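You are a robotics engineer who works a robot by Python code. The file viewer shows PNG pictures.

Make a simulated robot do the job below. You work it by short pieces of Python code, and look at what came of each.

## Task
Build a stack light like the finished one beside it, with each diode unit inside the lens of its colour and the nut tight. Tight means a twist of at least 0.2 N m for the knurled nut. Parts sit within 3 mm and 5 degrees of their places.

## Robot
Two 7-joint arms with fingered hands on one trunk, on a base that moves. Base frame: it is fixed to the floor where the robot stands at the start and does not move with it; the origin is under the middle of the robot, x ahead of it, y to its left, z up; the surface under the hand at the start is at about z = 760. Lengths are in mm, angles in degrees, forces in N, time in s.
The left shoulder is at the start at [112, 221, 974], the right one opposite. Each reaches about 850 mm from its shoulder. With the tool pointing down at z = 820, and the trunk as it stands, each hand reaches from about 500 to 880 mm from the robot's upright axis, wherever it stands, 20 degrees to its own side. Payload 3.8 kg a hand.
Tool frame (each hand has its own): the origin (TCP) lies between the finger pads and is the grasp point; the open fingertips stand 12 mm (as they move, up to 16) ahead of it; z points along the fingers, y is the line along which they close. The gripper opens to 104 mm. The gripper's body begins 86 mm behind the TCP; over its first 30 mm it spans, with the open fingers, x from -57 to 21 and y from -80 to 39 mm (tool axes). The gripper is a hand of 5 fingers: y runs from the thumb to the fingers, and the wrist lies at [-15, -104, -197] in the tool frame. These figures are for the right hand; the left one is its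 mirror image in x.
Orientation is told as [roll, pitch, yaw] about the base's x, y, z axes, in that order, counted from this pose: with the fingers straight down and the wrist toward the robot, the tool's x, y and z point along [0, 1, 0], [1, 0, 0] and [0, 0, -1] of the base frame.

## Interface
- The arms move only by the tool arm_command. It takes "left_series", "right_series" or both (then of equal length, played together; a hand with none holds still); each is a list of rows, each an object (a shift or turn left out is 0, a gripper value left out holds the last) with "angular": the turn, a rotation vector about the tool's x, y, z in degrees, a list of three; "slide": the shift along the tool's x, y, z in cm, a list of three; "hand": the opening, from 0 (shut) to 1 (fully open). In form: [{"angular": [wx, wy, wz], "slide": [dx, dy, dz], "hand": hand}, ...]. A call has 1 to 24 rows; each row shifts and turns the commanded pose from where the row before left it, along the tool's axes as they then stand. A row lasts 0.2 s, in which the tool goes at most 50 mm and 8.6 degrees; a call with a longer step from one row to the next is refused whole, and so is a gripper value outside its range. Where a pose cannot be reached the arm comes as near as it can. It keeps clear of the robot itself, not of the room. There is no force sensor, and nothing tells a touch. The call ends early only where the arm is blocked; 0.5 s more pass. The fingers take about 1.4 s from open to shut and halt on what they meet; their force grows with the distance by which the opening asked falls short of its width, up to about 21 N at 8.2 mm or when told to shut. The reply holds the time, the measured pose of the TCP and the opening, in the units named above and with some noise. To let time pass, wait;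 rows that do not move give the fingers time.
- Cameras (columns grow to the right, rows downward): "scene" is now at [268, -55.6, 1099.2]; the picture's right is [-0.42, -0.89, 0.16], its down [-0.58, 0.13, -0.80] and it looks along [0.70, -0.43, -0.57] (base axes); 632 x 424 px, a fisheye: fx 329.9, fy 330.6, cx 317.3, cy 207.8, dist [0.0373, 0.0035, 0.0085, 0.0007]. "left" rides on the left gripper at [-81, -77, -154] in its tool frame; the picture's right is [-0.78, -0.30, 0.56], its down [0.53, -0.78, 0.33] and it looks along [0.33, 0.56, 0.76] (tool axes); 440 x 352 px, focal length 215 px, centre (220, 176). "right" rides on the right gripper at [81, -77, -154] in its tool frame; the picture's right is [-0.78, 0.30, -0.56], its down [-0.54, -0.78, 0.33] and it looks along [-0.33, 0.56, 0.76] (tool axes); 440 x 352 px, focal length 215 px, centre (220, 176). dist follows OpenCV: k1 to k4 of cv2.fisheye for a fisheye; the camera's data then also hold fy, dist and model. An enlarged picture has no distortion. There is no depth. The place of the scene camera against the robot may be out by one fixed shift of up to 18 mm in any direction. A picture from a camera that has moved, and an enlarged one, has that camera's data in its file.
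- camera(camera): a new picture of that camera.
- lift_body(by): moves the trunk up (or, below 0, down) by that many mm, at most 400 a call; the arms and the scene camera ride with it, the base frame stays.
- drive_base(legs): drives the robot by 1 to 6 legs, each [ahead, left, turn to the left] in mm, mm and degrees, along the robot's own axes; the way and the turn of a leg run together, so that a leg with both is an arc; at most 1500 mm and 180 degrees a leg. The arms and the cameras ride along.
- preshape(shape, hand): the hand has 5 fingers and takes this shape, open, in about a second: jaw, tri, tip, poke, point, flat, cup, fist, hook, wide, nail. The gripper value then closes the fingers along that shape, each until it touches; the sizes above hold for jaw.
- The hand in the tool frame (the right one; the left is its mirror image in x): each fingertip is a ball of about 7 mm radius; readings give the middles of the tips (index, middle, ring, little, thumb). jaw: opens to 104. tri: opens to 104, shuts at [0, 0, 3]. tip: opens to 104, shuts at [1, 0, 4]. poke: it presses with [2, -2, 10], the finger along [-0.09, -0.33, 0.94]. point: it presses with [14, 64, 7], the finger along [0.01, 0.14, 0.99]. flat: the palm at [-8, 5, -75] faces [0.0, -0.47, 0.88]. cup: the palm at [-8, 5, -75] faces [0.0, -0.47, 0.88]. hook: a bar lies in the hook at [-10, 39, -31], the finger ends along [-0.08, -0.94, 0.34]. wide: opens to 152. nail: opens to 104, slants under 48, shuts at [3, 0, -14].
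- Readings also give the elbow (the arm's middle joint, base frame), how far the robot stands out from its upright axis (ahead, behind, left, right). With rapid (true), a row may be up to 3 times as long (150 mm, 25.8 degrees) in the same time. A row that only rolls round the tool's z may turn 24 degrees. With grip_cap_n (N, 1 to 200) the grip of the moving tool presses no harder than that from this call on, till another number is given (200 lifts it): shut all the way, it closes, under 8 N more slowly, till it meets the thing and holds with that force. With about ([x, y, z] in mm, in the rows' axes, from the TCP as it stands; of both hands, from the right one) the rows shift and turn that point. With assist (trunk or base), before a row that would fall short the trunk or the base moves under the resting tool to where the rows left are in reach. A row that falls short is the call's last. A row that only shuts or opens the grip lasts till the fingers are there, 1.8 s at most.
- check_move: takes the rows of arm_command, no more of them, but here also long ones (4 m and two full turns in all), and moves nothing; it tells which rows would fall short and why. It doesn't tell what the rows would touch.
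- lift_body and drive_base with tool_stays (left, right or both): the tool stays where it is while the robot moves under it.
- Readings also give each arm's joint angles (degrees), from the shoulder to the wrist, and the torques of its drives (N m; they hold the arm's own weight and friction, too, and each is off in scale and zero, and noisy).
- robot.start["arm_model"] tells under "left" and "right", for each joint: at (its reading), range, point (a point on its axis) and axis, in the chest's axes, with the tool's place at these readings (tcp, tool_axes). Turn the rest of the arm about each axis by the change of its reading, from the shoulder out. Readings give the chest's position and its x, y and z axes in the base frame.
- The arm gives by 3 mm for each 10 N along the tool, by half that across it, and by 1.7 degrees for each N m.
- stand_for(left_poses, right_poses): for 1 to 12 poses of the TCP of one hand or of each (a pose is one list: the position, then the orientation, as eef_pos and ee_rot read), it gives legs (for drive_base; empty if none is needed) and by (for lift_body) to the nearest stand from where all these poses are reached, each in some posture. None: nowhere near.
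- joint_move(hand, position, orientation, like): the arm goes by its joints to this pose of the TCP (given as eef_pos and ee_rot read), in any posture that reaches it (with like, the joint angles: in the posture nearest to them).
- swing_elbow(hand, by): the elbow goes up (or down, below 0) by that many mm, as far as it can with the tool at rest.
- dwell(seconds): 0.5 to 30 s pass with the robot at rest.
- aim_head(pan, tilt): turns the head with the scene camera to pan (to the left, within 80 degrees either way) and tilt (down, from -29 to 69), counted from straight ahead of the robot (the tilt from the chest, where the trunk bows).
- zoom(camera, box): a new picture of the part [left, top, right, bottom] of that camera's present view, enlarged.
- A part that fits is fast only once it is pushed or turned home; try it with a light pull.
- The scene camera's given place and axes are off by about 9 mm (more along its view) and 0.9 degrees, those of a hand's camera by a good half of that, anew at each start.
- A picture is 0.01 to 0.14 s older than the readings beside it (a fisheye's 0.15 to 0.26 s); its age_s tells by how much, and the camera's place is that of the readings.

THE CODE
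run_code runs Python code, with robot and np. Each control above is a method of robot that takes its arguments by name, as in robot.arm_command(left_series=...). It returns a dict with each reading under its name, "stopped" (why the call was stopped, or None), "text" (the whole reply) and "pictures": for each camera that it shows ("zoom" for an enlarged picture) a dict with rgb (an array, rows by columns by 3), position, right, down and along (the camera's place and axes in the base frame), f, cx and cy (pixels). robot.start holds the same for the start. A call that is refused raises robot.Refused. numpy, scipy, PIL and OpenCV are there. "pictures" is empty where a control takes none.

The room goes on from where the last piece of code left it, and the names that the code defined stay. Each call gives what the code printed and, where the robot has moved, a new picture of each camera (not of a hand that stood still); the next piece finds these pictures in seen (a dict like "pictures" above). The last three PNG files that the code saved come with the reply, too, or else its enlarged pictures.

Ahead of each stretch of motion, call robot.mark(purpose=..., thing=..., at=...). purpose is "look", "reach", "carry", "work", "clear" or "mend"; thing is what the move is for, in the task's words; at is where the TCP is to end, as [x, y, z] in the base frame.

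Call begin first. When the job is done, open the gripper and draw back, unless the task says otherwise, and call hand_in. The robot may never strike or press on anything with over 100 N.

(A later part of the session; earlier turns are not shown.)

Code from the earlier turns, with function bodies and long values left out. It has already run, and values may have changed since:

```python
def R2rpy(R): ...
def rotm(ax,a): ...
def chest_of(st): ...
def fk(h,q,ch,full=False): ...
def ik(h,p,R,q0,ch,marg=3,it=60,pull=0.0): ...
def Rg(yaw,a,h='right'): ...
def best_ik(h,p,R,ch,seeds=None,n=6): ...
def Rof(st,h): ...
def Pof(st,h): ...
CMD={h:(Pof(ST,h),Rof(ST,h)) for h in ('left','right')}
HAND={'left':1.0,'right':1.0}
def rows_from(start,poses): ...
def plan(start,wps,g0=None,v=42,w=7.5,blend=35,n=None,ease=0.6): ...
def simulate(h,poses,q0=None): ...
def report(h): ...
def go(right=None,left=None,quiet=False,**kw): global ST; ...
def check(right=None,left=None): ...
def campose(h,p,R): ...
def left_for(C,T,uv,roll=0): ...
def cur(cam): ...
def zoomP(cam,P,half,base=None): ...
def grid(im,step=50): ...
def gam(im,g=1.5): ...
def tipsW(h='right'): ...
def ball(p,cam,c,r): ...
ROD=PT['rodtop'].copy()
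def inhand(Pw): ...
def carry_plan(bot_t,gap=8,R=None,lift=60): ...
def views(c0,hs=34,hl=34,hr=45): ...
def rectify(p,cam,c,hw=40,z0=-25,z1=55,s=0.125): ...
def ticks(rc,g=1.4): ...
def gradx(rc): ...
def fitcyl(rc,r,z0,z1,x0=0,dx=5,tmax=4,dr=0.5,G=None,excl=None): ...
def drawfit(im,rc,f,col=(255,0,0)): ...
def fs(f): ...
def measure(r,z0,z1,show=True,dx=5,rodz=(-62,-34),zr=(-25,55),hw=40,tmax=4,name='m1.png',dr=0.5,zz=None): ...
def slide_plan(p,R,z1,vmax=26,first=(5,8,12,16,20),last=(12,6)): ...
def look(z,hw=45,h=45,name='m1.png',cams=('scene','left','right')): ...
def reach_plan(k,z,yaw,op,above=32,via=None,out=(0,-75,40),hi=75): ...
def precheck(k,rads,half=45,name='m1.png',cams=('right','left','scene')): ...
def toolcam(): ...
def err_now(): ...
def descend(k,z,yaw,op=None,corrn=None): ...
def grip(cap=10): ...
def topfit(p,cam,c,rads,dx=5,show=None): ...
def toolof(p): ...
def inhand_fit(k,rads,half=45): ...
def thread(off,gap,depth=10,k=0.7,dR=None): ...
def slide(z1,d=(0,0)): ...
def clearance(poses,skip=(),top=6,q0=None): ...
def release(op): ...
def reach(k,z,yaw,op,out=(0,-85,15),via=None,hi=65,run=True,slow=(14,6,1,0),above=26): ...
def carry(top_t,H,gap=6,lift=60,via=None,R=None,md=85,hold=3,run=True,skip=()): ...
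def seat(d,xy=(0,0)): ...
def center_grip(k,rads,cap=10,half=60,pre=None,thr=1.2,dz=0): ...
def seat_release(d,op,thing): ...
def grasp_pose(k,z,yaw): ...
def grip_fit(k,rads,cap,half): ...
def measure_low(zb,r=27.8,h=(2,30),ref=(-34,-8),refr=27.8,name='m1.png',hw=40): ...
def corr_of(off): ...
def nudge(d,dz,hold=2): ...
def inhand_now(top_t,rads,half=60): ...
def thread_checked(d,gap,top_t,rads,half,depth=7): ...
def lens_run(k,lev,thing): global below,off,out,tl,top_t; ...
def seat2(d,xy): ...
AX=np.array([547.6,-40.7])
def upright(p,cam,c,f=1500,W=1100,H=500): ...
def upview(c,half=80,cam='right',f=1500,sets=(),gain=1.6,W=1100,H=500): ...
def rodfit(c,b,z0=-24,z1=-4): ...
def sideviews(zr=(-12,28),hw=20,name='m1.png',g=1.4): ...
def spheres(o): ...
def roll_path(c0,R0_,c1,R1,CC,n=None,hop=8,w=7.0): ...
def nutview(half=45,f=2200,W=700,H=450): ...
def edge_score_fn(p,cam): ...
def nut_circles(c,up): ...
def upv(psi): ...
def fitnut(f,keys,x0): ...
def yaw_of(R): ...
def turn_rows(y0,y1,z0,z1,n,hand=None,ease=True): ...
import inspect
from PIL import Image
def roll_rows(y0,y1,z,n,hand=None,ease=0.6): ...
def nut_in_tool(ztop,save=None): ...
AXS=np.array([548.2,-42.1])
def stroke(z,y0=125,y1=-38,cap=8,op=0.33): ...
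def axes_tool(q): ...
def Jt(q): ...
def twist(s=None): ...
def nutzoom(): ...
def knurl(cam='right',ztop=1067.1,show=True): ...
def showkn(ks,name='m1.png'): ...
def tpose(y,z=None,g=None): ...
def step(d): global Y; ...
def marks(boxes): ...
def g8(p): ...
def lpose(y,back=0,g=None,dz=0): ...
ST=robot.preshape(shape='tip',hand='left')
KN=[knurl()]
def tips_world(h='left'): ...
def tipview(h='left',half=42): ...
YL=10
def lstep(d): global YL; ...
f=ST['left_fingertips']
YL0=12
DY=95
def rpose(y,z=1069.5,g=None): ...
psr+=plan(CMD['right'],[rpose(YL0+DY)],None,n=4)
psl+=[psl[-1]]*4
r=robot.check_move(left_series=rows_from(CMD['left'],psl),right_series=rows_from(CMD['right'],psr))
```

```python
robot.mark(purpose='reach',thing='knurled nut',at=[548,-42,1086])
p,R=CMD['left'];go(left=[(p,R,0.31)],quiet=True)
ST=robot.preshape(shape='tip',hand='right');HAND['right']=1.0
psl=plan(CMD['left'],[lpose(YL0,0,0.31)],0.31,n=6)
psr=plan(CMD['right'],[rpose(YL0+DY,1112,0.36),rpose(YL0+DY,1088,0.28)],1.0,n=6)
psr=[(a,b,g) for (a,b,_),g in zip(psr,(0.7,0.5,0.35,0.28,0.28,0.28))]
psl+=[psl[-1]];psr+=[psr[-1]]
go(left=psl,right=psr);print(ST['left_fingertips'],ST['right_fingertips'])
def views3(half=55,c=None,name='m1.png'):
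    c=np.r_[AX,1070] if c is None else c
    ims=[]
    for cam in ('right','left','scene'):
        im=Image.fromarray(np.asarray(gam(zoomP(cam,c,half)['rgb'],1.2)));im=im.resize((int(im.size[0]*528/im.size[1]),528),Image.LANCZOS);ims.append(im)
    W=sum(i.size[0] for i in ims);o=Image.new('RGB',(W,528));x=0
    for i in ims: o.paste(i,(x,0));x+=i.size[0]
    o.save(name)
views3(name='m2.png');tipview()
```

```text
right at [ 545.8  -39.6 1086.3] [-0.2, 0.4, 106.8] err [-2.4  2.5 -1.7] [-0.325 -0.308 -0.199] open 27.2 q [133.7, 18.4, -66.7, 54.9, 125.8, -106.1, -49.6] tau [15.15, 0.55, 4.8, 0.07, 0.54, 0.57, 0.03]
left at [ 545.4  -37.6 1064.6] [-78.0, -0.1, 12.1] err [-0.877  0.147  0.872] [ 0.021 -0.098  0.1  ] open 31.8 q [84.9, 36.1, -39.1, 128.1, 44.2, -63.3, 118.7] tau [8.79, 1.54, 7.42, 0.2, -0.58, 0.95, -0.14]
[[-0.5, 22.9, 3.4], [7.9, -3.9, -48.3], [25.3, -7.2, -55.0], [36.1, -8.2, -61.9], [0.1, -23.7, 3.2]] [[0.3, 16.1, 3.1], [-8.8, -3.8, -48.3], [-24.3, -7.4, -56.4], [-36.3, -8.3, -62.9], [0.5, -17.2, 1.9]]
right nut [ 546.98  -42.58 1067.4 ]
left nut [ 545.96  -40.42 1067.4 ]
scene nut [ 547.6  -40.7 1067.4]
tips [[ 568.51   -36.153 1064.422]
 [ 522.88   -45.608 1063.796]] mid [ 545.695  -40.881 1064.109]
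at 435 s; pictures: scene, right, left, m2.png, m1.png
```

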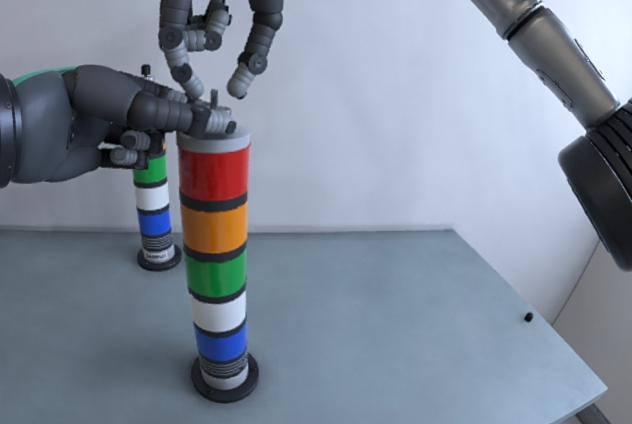

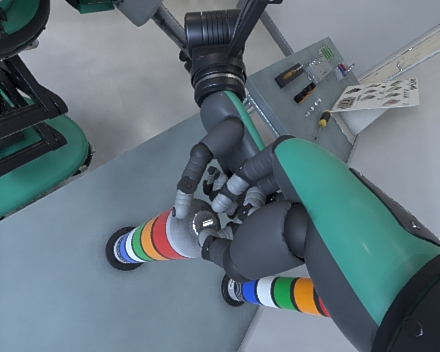

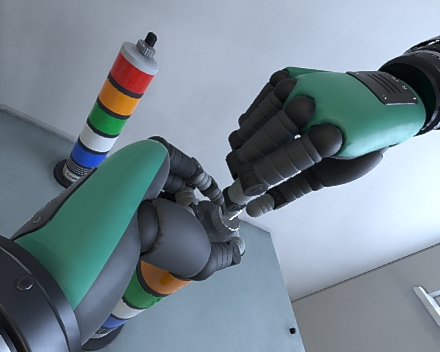

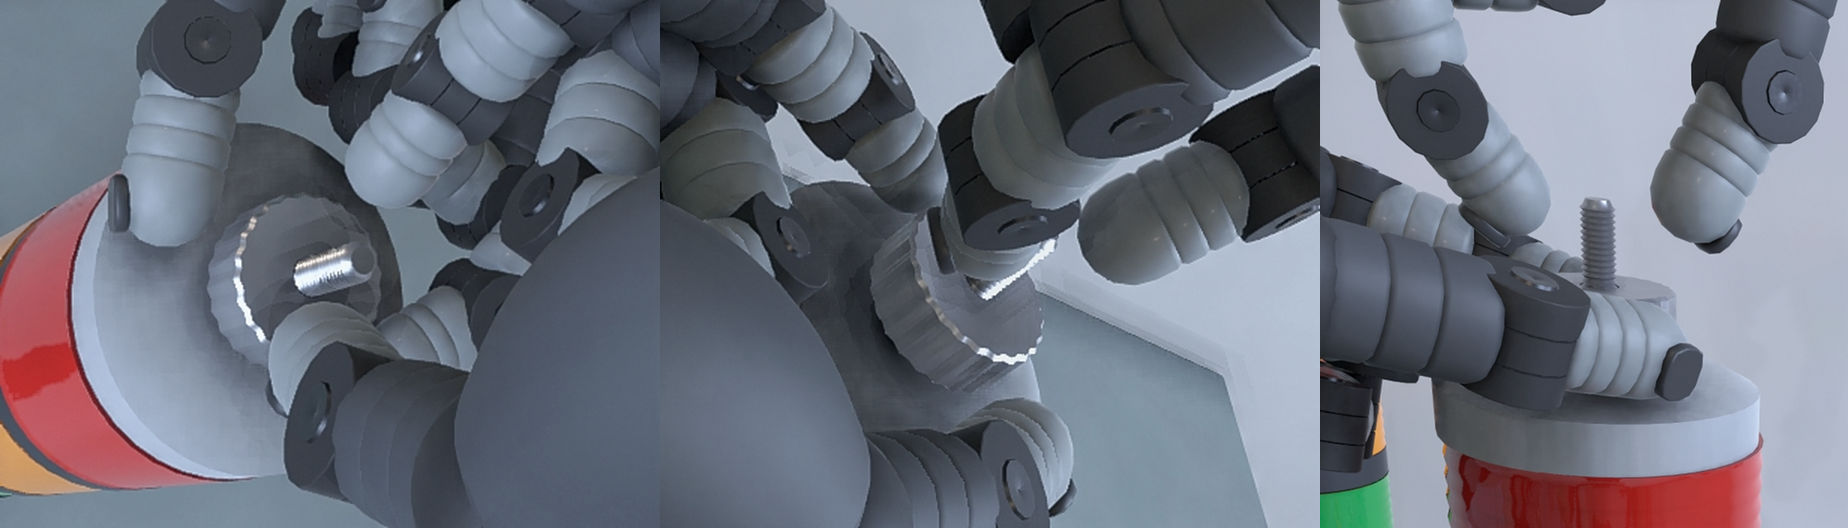

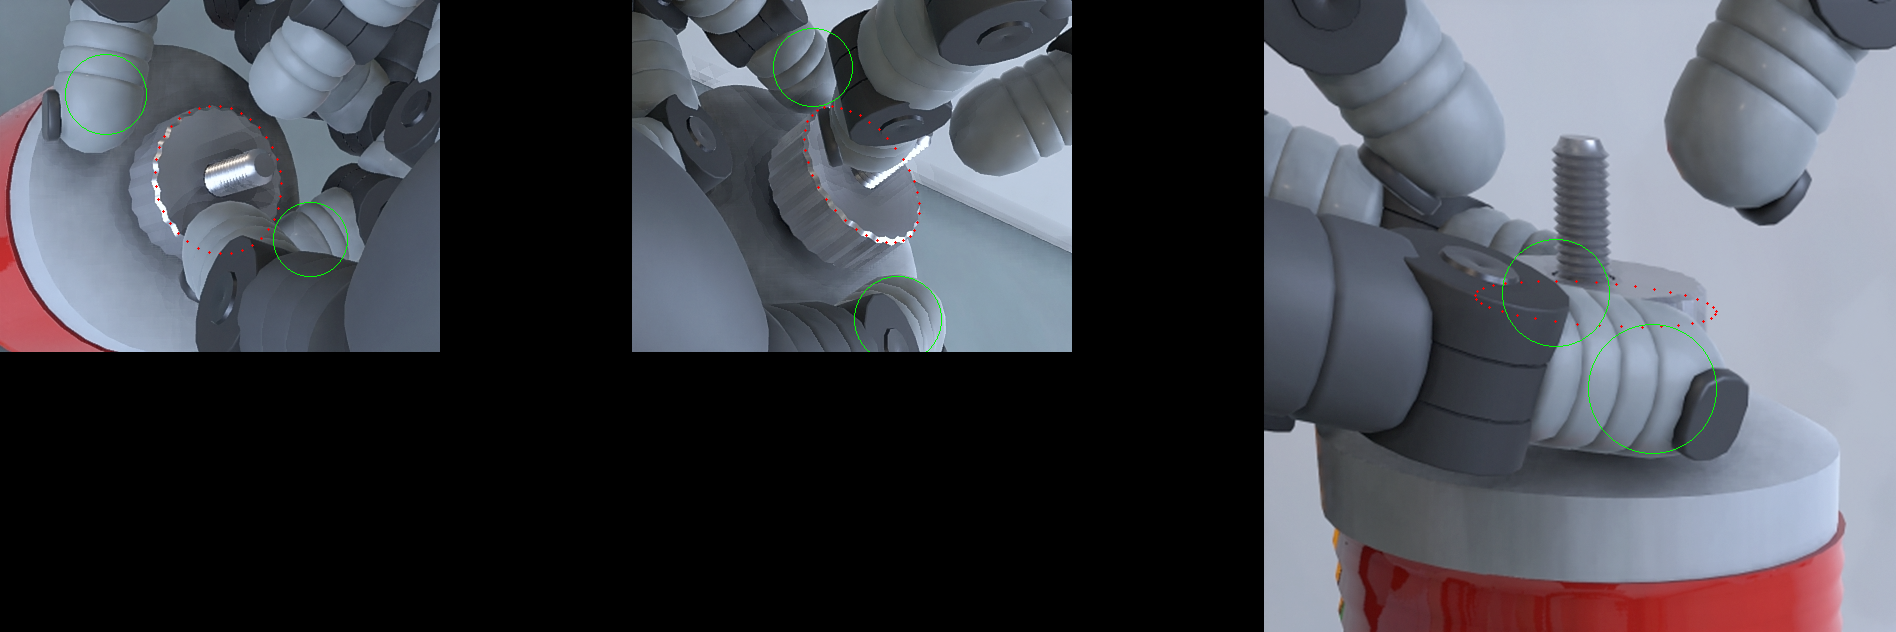

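```python
c,t,tp=nut_in_tool(1067.4);print(c,t,tp)
d=(CMD['right'][1]@np.r_[t[:2]-[0,-0.5],0])[:2];print('shift',d)
AXS=AXS+0.6*d;AXL=np.array([547.0,-41.0,1061.8]);print(AXS)
y=YL0+DY
psr=[rpose(y,1087,0.325),rpose(y,1083,0.325),rpose(y,1075,0.325),rpose(y,1070,0.325),rpose(y,1069.5,0.325),rpose(y,1069.5,0.325)]
go(right=psr,left=[lpose(YL0,0,0.31)]*6);print(ST['left_fingertips'],ST['right_fingertips'],twist())
views3(name='m2.png');print(nut_in_tool(1067.4));KN=[knurl()];showkn(KN,'m1.png')
```

```text
[ 547.34  -42.82 1067.4 ] [-0.908 -0.979 19.2  ] [ 546.118  -42.065 1086.593]
shift [ 1.008 -0.193]
[548.805 -42.216]
right at [ 548.3  -41.1 1069.5] [-0.2, 0.3, 106.8] err [-0.505  1.116  0.   ] [-0.229 -0.279 -0.199] open 32.5 q [131.2, 20.4, -66.5, 59.1, 125.2, -104.2, -49.1] tau [14.99, -0.11, 4.58, 0.39, 0.56, 0.37, 0.04]
left at [ 546.5  -38.  1063.3] [-78.0, 0.0, 12.1] err [-0.277 -0.453  0.772] [-0.  -0.   0.1] open 31.9 q [84.5, 36.3, -39.1, 128.2, 44.2, -63.0, 118.6] tau [9.47, 1.0, 8.23, 0.01, -0.76, 0.99, -0.13]
[[-0.5, 22.9, 3.4], [7.9, -3.9, -48.3], [25.3, -7.2, -55.0], [36.1, -8.2, -61.9], [0.1, -23.7, 3.2]] [[-0.2, 22.5, 4.2], [-8.5, -4.2, -47.6], [-24.7, -7.1, -54.6], [-37.3, -7.9, -62.1], [-1.2, -25.1, 2.8]] -0.026689800720214953
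(array([ 547.94,  -44.86, 1067.4 ]), array([ 0.751, -0.628,  0.783]), array([ 548.477,  -44.04 , 1068.182]))
at 436 s; pictures: scene, right, m2.png, m1.png
```

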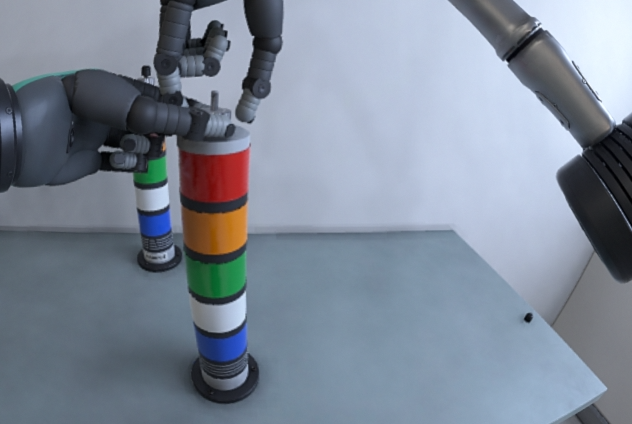

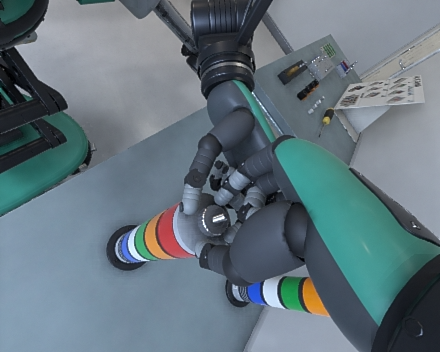

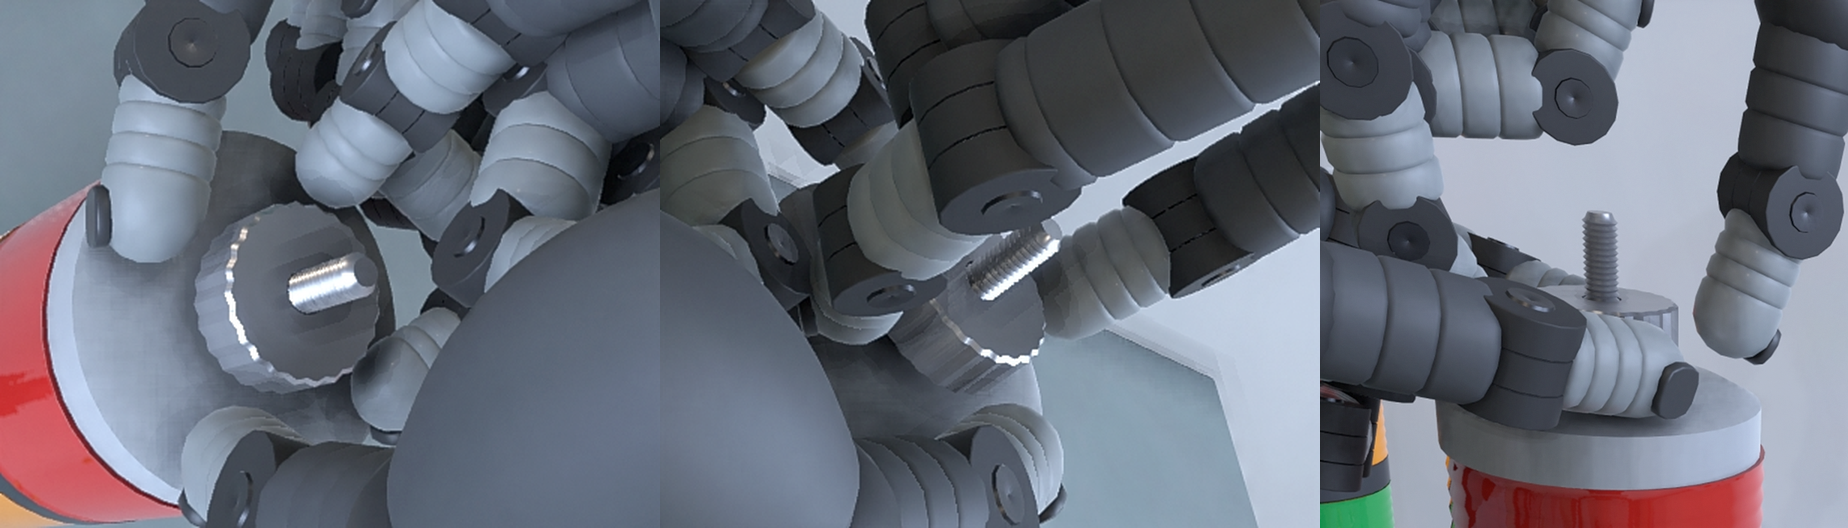

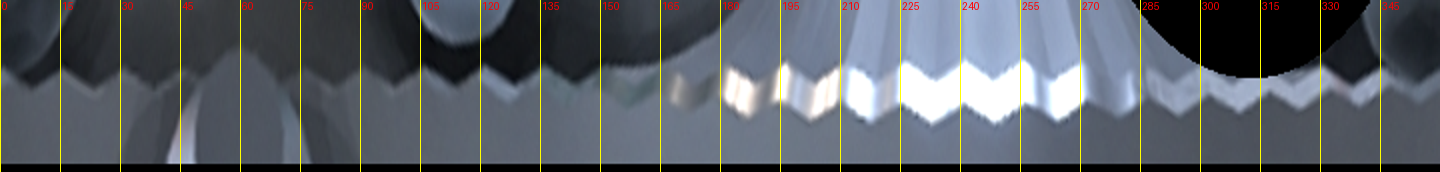

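```python
robot.mark(purpose='work',thing='knurled nut',at=[548,-42,1068])
YL=YL0;ZR=1069.0
go(right=[CMD['right']+(0.0,)],left=[CMD['left']+(0.0,)],grip_cap_n=200)
def fings():
    f=ST['left_fingertips'];g=ST['right_fingertips'];print('   L',f[0],f[4],'R',g[0],g[4],'twist',round(twist(),3));
    return abs(f[0][0])<5 and abs(f[4][0])<5 and ST['left_opening']>14.5 and ST['right_opening']>14.5 and -8.5<g[4][0]<2.5 and abs(g[0][0])<8
fings()
def both(d):
    global YL
    n=int(np.ceil(d/8.4));ys=[YL-d*(i+1)/n for i in range(n)]
    go(left=[lpose(y,0,0.0) for y in ys],right=[rpose(y+DY,ZR,0.0) for y in ys]);YL-=d
    KN.append(knurl());return fings()
for i in range(3):
    if not both(8.3): break
showkn(KN,'m1.png');views3(name='m2.png')
```

```text
right at [ 547.1  -39.5 1070.7] [-0.1, 0.4, 106.9] err [-1.705  2.716  1.2  ] [-0.353 -0.212 -0.1  ] open 14.4 q [131.4, 20.2, -66.5, 58.8, 125.2, -104.4, -49.2] tau [13.48, 0.38, 3.02, 0.37, -0.64, 0.42, -0.17]
left at [ 546.7  -33.3 1065. ] [-78.1, -0.1, 12.1] err [-0.077  4.247  2.472] [-0.077 -0.119  0.1  ] open 15.6 q [84.5, 36.7, -38.7, 128.3, 44.7, -62.9, 118.4] tau [8.59, -1.56, 3.88, -0.35, -0.21, 1.43, -0.12]
   L [1.1, 19.1, 3.4] [-0.1, -16.2, 3.8] R [0.7, 12.7, 3.9] [-3.2, -16.2, 2.9] twist -0.031
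right at [ 548.2  -37.5 1075.6] [-0.7, 0.1, 99.3] err [-0.605  4.716  6.6  ] [ 0.011 -0.707  0.601] open 8.1 q [131.6, 23.0, -66.5, 63.1, 123.3, -100.1, -42.1] tau [9.66, 0.01, 1.27, 0.99, -0.4, -1.95, 0.06]
left at [ 547.6  -21.8 1072.2] [-78.5, -0.9, 5.9] err [ 0.322 15.751  9.672] [-0.423 -0.939  2.196] open 9.1 q [83.4, 39.6, -35.9, 125.0, 55.8, -56.1, 108.6] tau [4.58, -0.08, -2.86, 1.03, 0.95, -0.9, -0.62]
STOPPED stopped in row 1 (left hand): the arm was blocked; the commanded pose is now the measured one
time_s: 438.5
left_eef_pos: [547.6, -21.8, 1072.2]
left_ee_rot: [-78.5, -0.9, 5.9]
left_opening: 9.1
left_shape: tip
left_fingertips: [[-2.3, 2.2, -0.3], [9.0, -3.6, -54.2], [25.2, -7.7, -62.6], [36.1, -8.0, -67.3], [5.6, -4.9, 0.1]]
left_joint angles: [83.4, 39.6, -35.9, 125.0, 55.8, -56.1, 108.6]
left_joint torques: [4.58, -0.08, -2.86, 1.03, 0.95, -0.9, -0.62]
left_elbow: [332.1, 390.9, 882.3]
right_eef_pos: [548.2, -37.5, 1075.6]
right_ee_rot: [-0.7, 0.1, 99.3]
right_opening: 8.1
right_shape: tip
right_fingertips: [[0.8, 10.2, 3.4], [-8.3, -3.3, -56.7], [-24.3, -6.2, -64.8], [-37.4, -7.2, -70.1], [-8.3, -10.8, 1.6]]
right_joint angles: [131.6, 23.0, -66.5, 63.1, 123.3, -100.1, -42.1]
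right_joint torques: [9.66, 0.01, 1.27, 0.99, -0.4, -1.95, 0.06]
right_elbow: [373.8, -310.8, 1079.8]
left joints allow a turn about the tool's z of: [360.0, -100.0]
right joints allow a turn about the tool's z of: [170.0, -30.0]
trunk travel left (down, up): [-76.0, 380.0]
robot x, y, heading: [0.0, -1.4, 0.3]
stands out: [630.0, 316.0, 471.0, 386.0]
chest position: [74.7, 2.4, 984.8]
chest axes: [[0.9312, 0.0004, -0.3646], [-0.0014, 1.0, -0.0025], [0.3646, 0.0028, 0.9312]]
head pan, tilt: [-17.9, 6.0]
stopped in row 1 (left hand): the arm was blocked; the commanded pose is now the measured one
   L [-2.3, 2.2, -0.3] [5.6, -4.9, 0.1] R [0.8, 10.2, 3.4] [-8.3, -10.8, 1.6] twist 0.016
at 441 s; pictures: scene, right, left, m1.png, m2.png
```

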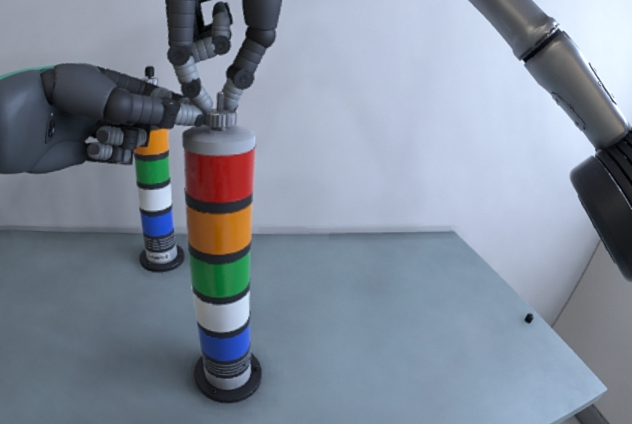

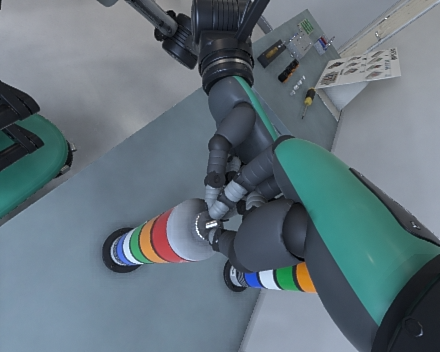

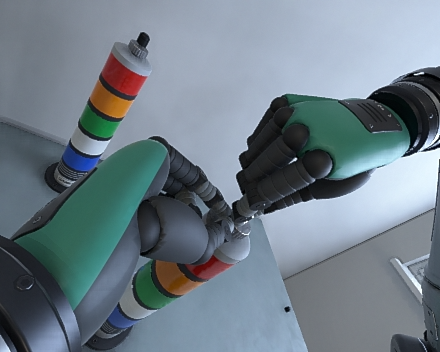

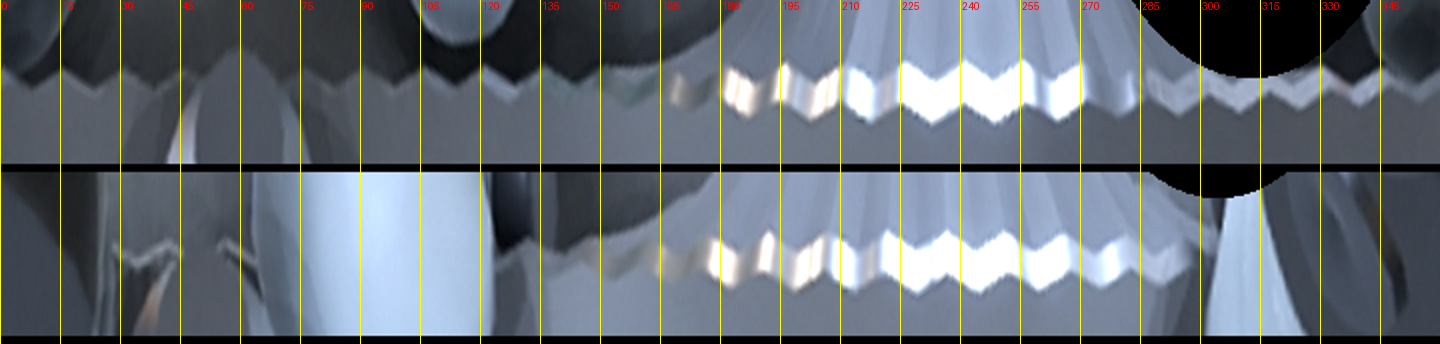

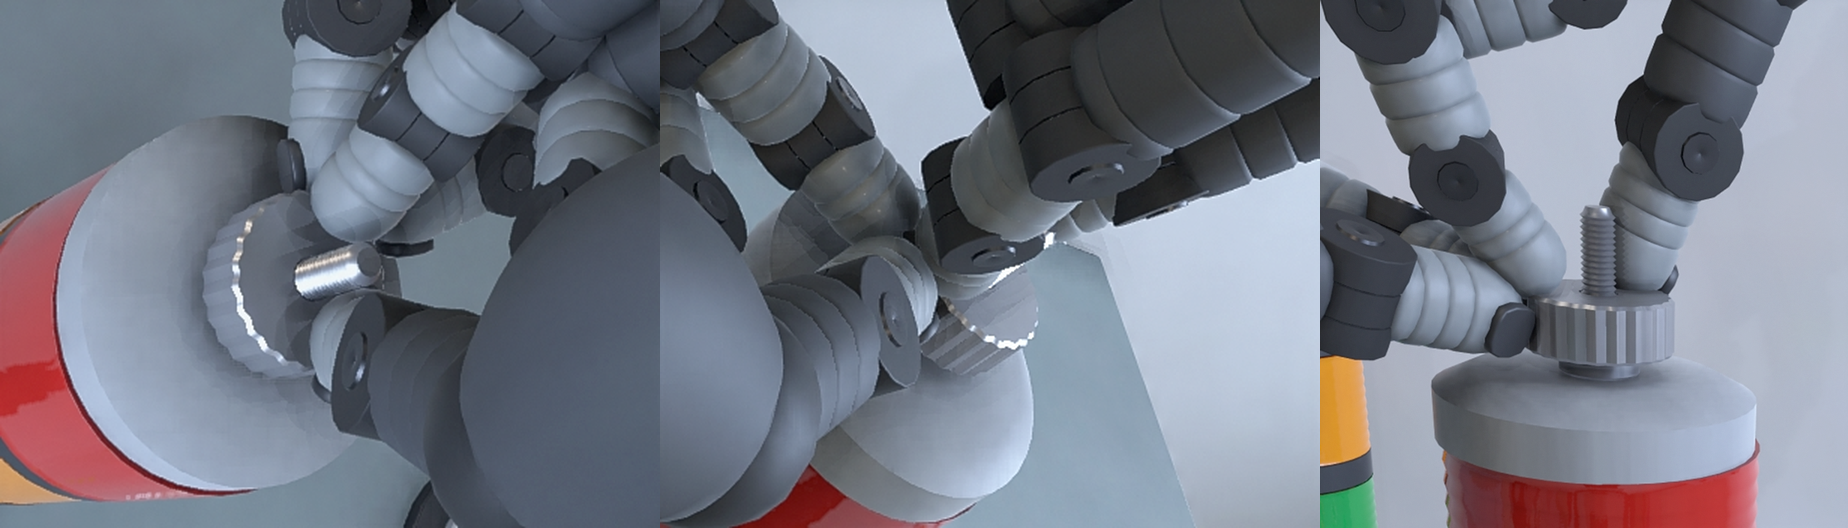

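```python
robot.mark(purpose='mend',thing='knurled nut',at=[547,-2,1074])
CMD['left']=(Pof(ST,'left'),Rof(ST,'left'))
p,R=CMD['left'];d=R[:,2].copy();d[2]=0;d/=np.linalg.norm(d)
q,S=CMD['right']
psl=[(p-d*s,R,g) for s,g in ((7,0.0),(15,0.1),(19,0.31),(19,0.31))]
psr=[(q+[0,0,s],S,g) for s,g in ((8,0.0),(17,0.2),(22,0.325),(22,0.325))]
go(left=psl,right=psr,grip_cap_n=3);print(ST['left_fingertips'],ST['right_fingertips'])
views3(name='m2.png');KN.append(knurl());showkn(KN,'m1.png')
```

```text
right at [ 549.4  -41.6 1092.6] [-0.4, 0.1, 99.6] err [0.595 0.616 1.6  ] [-0.035 -0.411  0.9  ] open 36.0 q [133.5, 20.7, -65.7, 58.5, 123.3, -102.8, -42.7] tau [15.33, -0.62, 4.73, -0.34, 0.4, 0.61, -0.02]
left at [ 548.3   -6.7 1064.1] [-78.1, -0.1, 6.0] err [ 2.713 -3.793 -8.1  ] [0.315 0.837 0.103] open 32.1 q [81.3, 42.5, -33.9, 126.2, 58.5, -55.3, 107.2] tau [8.95, 1.73, 7.91, 0.54, -0.46, 0.98, -0.07]
[[-0.4, 22.2, 3.8], [8.3, -3.9, -46.9], [24.6, -7.1, -55.0], [36.5, -7.8, -61.4], [-0.4, -24.0, 2.9]] [[0.4, 24.7, 3.8], [-8.8, -4.0, -46.2], [-25.4, -6.8, -55.2], [-37.1, -8.0, -62.0], [-0.8, -24.3, 3.7]]
at 443 s; pictures: scene, right, left, m2.png, m1.png
```

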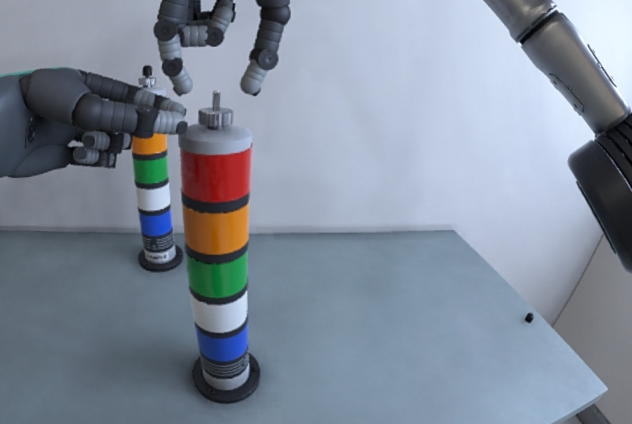

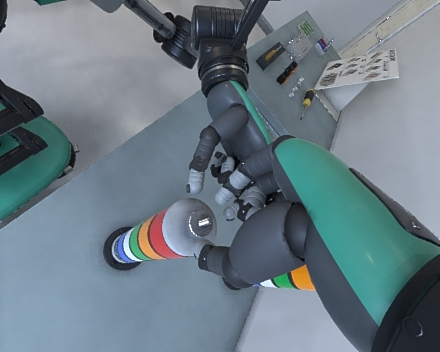

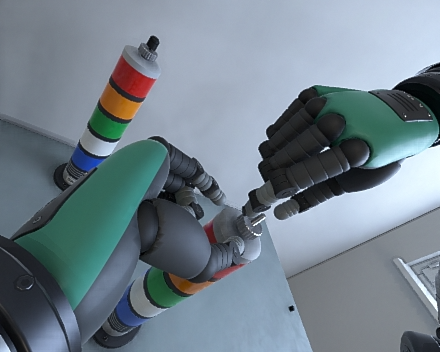

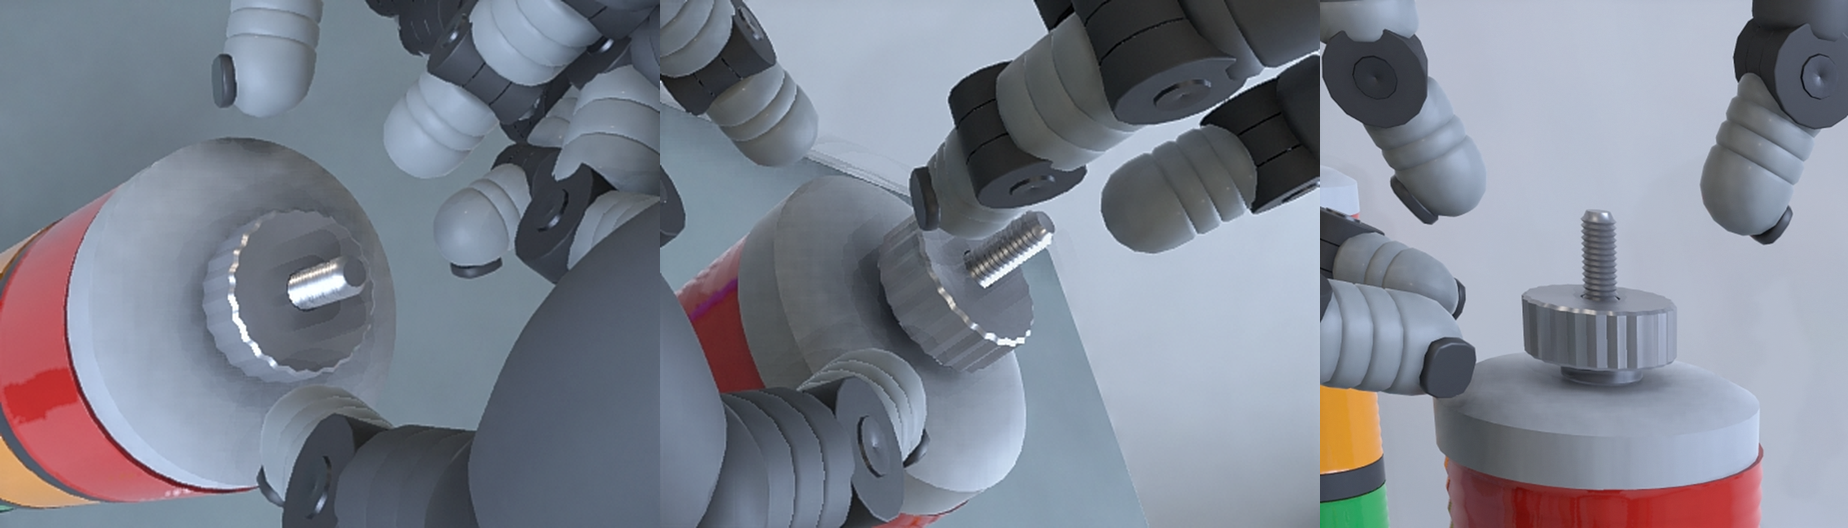

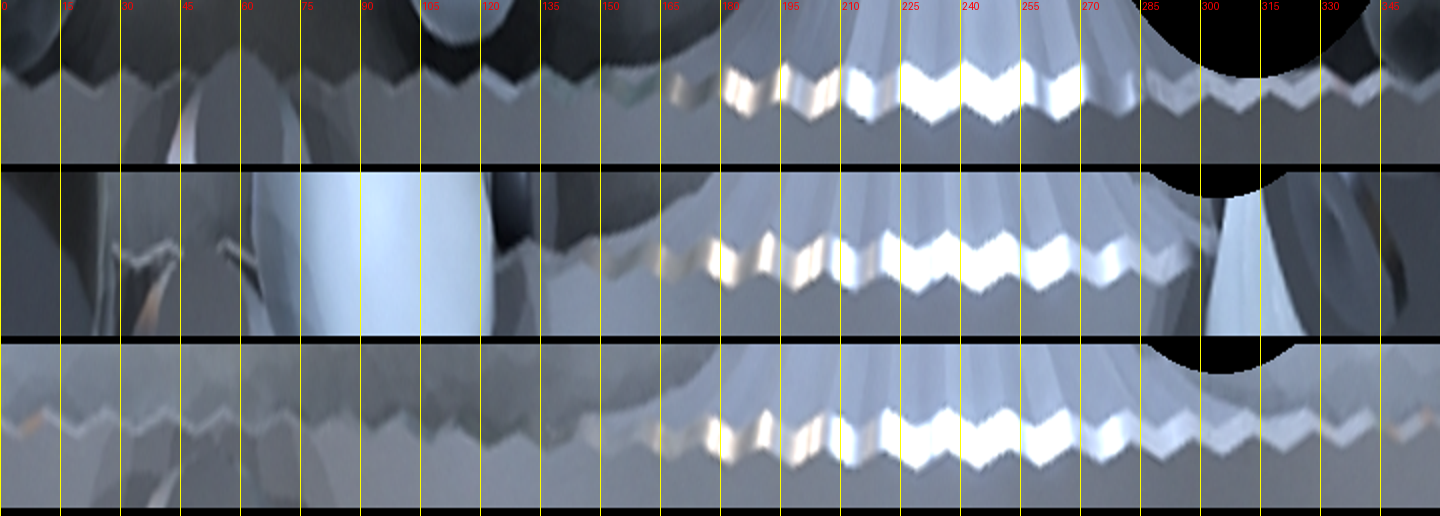

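```python
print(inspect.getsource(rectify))
def zshot():
    p=zoomP('scene',ROD+[0,0,-15],30,cur('scene'));return rectify(p,'scene',ROD,hw=20,z0=-38,z1=6,s=0.04)
Z0=zshot();print(type(Z0),Z0.keys() if isinstance(Z0,dict) else None)
im=ticks(Z0,1.3);(im if isinstance(im,Image.Image) else Image.fromarray(np.asarray(im))).save('m1.png')
```

```text
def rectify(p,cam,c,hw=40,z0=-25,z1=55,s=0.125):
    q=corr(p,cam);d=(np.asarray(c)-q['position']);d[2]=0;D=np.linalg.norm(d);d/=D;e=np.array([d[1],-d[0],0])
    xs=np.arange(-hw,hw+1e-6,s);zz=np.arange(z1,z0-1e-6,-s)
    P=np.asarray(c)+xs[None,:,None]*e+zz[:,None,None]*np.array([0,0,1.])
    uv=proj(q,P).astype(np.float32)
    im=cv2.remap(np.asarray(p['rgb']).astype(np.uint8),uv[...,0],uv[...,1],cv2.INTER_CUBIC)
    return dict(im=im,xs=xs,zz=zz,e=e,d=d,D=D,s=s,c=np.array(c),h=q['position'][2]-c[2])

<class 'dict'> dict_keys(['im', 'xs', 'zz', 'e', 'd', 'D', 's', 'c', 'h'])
at 443 s; pictures: m1.png
```

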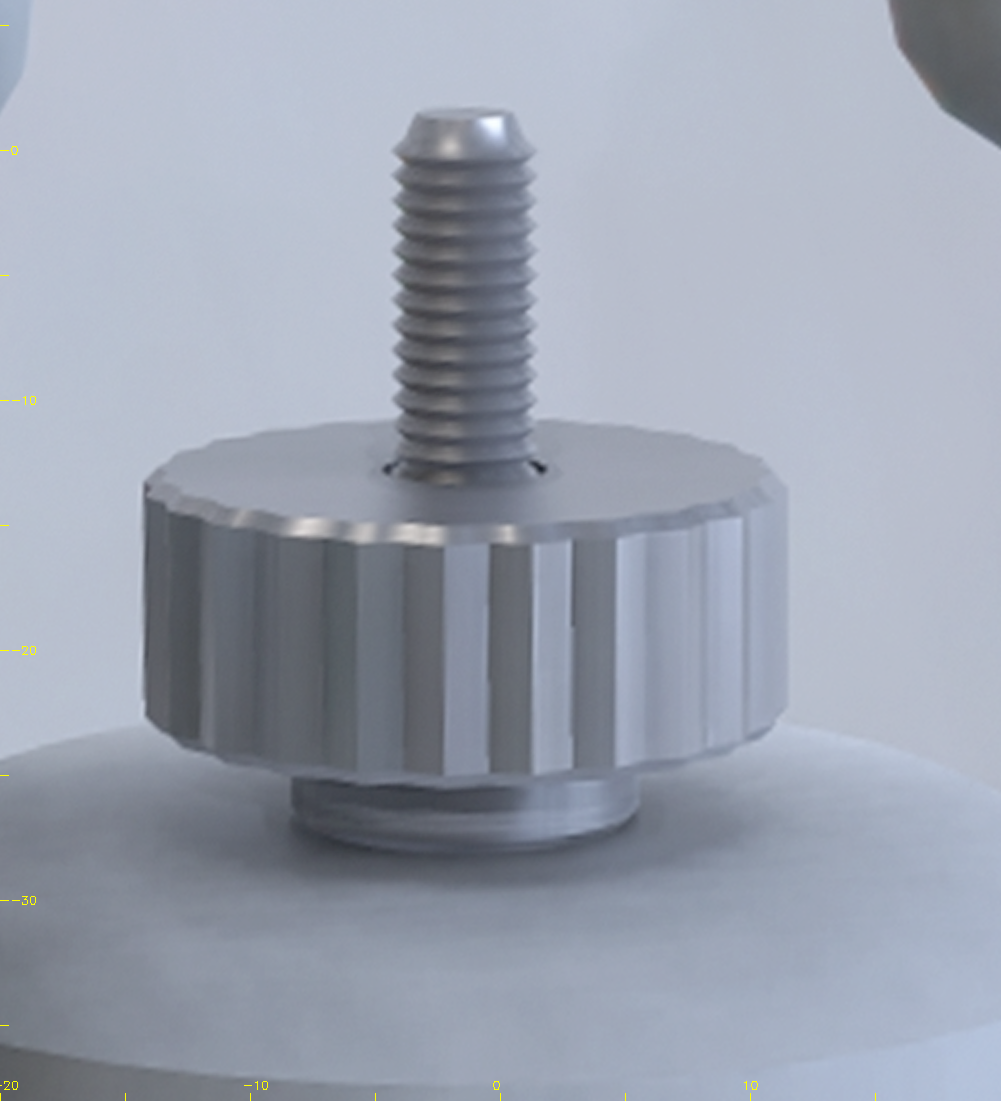

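```python
robot.mark(purpose='reach',thing='knurled nut',at=[548,-41,1066])
CMD['left']=(Pof(ST,'left'),Rof(ST,'left'));CMD['right']=(Pof(ST,'right'),Rof(ST,'right'))   # from here on, aims are in the readings' terms
YL0=14;DY=94;CL=np.array([0,-0.5,3.5]);AXL=np.array([547.0,-44.2,1061.8]);AXS=np.array([548.3,-41.1]);ZR=1066.3
psl=plan(CMD['left'],[lpose(YL0,0,0.31)],0.31,n=4);psl+=[psl[-1]]*4
y=YL0+DY;y0=yaw_of(CMD['right'][1])
psr=[rpose(y0+(y-y0)*a,z,0.335) for a,z in ((0.3,1092),(0.7,1091),(1,1088),(1,1081),(1,1073),(1,1067.5),(1,ZR),(1,ZR))]
go(left=psl,right=psr);print(ST['left_fingertips'],ST['right_fingertips'],twist())
views3(name='m2.png');print(nut_in_tool(1067.4));tipview()
```

```text
right at [ 547.8  -40.4 1069.4] [-0.2, -0.5, 107.7] err [-0.5  0.7  3.1] [ 0.537 -0.037 -0.301] open 35.8 q [129.7, 20.3, -64.0, 59.2, 123.9, -105.0, -49.3] tau [13.14, -1.28, 3.11, 1.12, 0.29, -0.01, 0.02]
left at [ 544.5  -40.1 1061.2] [-78.4, 0.0, 14.1] err [-2.157  0.657 -1.328] [-0.388 -0.097  0.1  ] open 32.4 q [84.3, 34.7, -39.7, 129.2, 40.2, -65.6, 121.1] tau [10.45, -0.48, 9.02, 0.29, -1.02, 1.56, -0.01]
[[-0.5, 22.5, 3.6], [8.3, -3.9, -46.9], [24.6, -7.1, -55.0], [37.5, -7.3, -61.1], [-1.2, -24.7, 2.9]] [[1.2, 21.9, 2.9], [-8.6, -4.4, -47.6], [-25.4, -6.8, -55.2], [-37.1, -8.0, -62.0], [-0.8, -24.3, 3.7]] -0.03195030770536235
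(array([ 546.98,  -42.52, 1067.4 ]), array([-0.786, -0.634,  0.987]), array([ 546.037,  -42.166, 1068.39 ]))
right nut [ 546.74  -42.34 1067.4 ]
left nut [ 546.14  -40.84 1067.4 ]
scene nut [ 547.6  -40.7 1067.4]
tips [[ 567.206  -38.136 1060.966]
 [ 521.295  -49.106 1061.792]] mid [ 544.25   -43.621 1061.379]
at 445 s; pictures: scene, right, left, m2.png, m1.png
```

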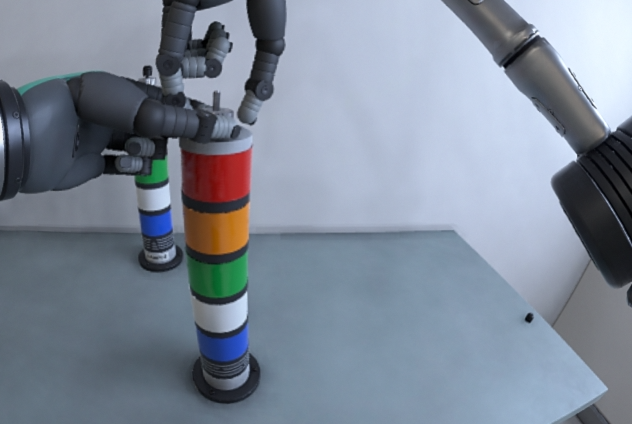

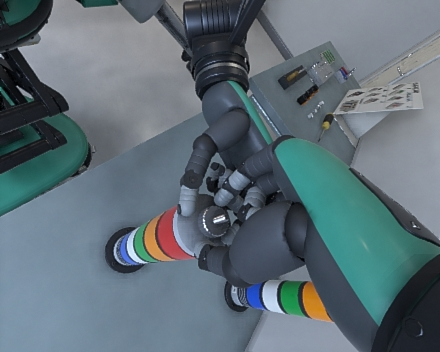

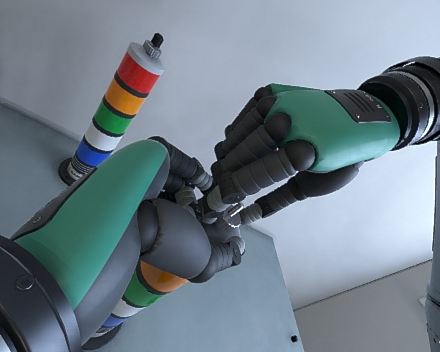

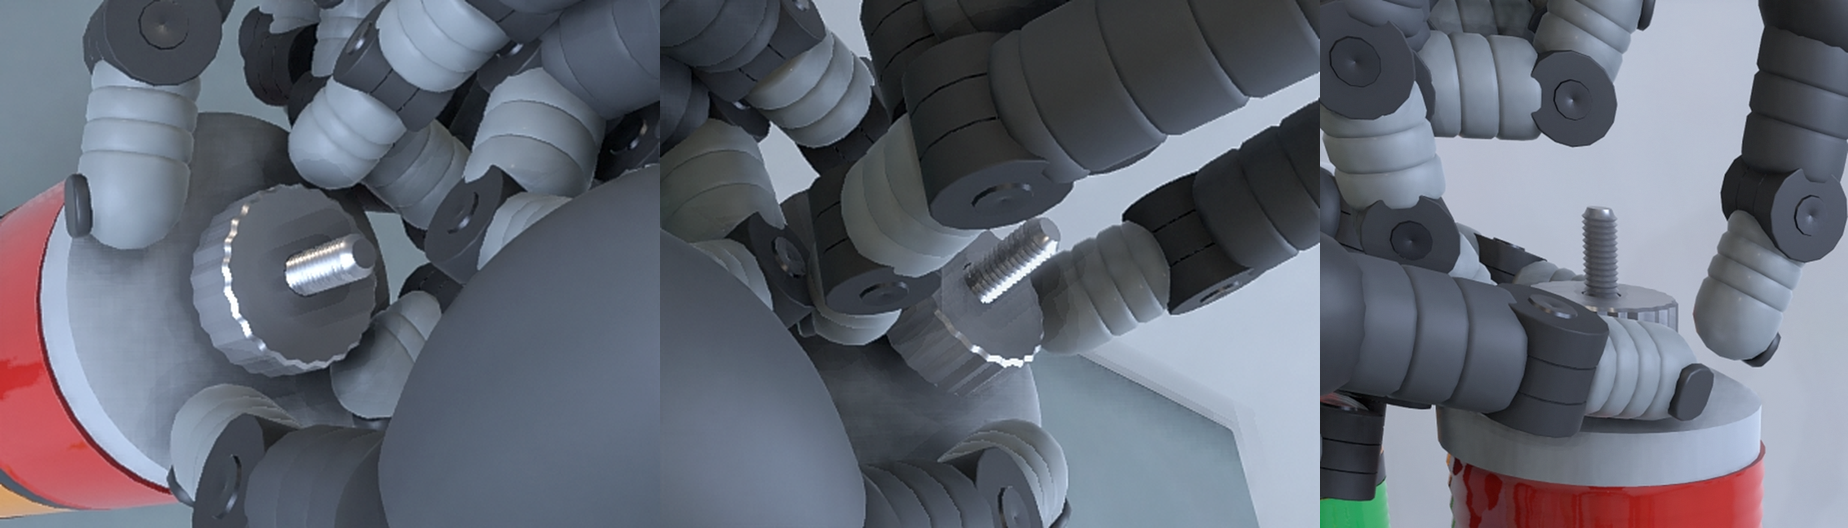

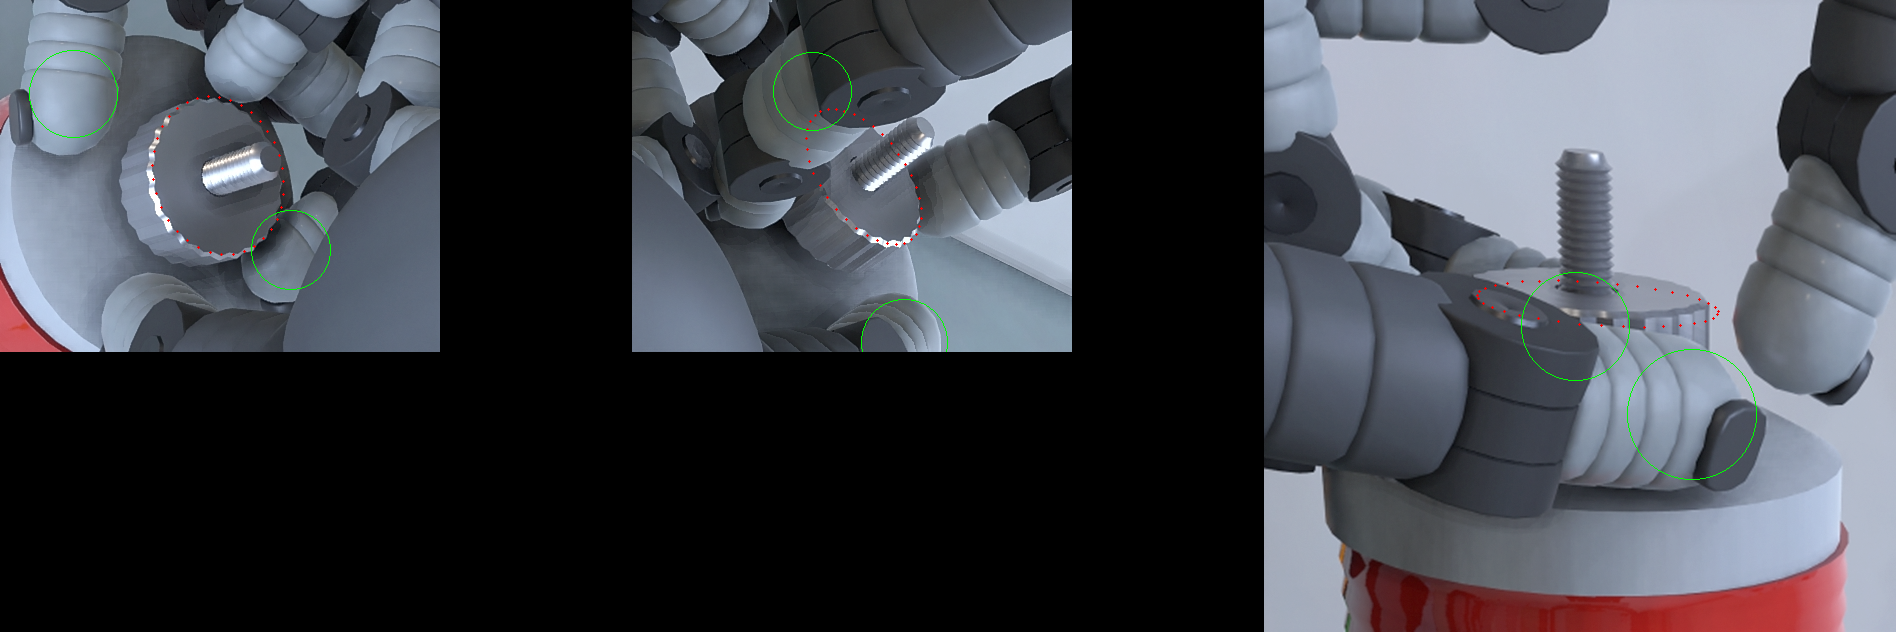

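```python
AXL=AXL+[0.8,0,0.3]
y=YL0+DY
go(left=[lpose(YL0,0,0.28),lpose(YL0,0,0.25),lpose(YL0,0,0.2)],right=[rpose(y,ZR+0.3,0.28),rpose(y,ZR+0.1,0.26),rpose(y,ZR,0.2)],grip_cap_n=3);fings()
views3(name='m2.png');print(nut_in_tool(1067.4));tipview()
```

```text
right at [ 548.6  -38.8 1067. ] [0.0, -0.1, 107.8] err [0.3 2.3 0.7] [ 0.095  0.031 -0.2  ] open 24.8 q [129.7, 20.1, -64.2, 59.0, 123.7, -105.2, -49.4] tau [13.26, -0.47, 3.25, 0.97, 0.39, 0.1, 0.0]
left at [ 546.5  -38.4 1063. ] [-78.2, 0.0, 14.3] err [-0.957  2.357  0.172] [-0.194 -0.049  0.3  ] open 25.2 q [84.6, 34.7, -39.5, 129.0, 40.6, -65.7, 120.8] tau [9.21, -1.86, 5.3, 1.45, -0.07, 1.58, -0.11]
   L [0.0, 18.4, 4.6] [-1.3, -18.0, 2.1] R [1.0, 17.0, 4.1] [-0.5, -19.8, 2.8] twist -0.062
(array([ 547.1 ,  -43.36, 1067.4 ]), array([ 0.264, -1.368, -0.662]), array([ 546.935,  -41.975, 1066.743]))
right nut [ 547.16  -43.42 1067.4 ]
left nut [ 547.04  -41.38 1067.4 ]
scene nut [ 547.6  -40.7 1067.4]
tips [[ 565.442  -38.218 1062.059]
 [ 529.631  -45.096 1063.843]] mid [ 547.537  -41.657 1062.951]
at 447 s; pictures: scene, right, left, m2.png, m1.png
```

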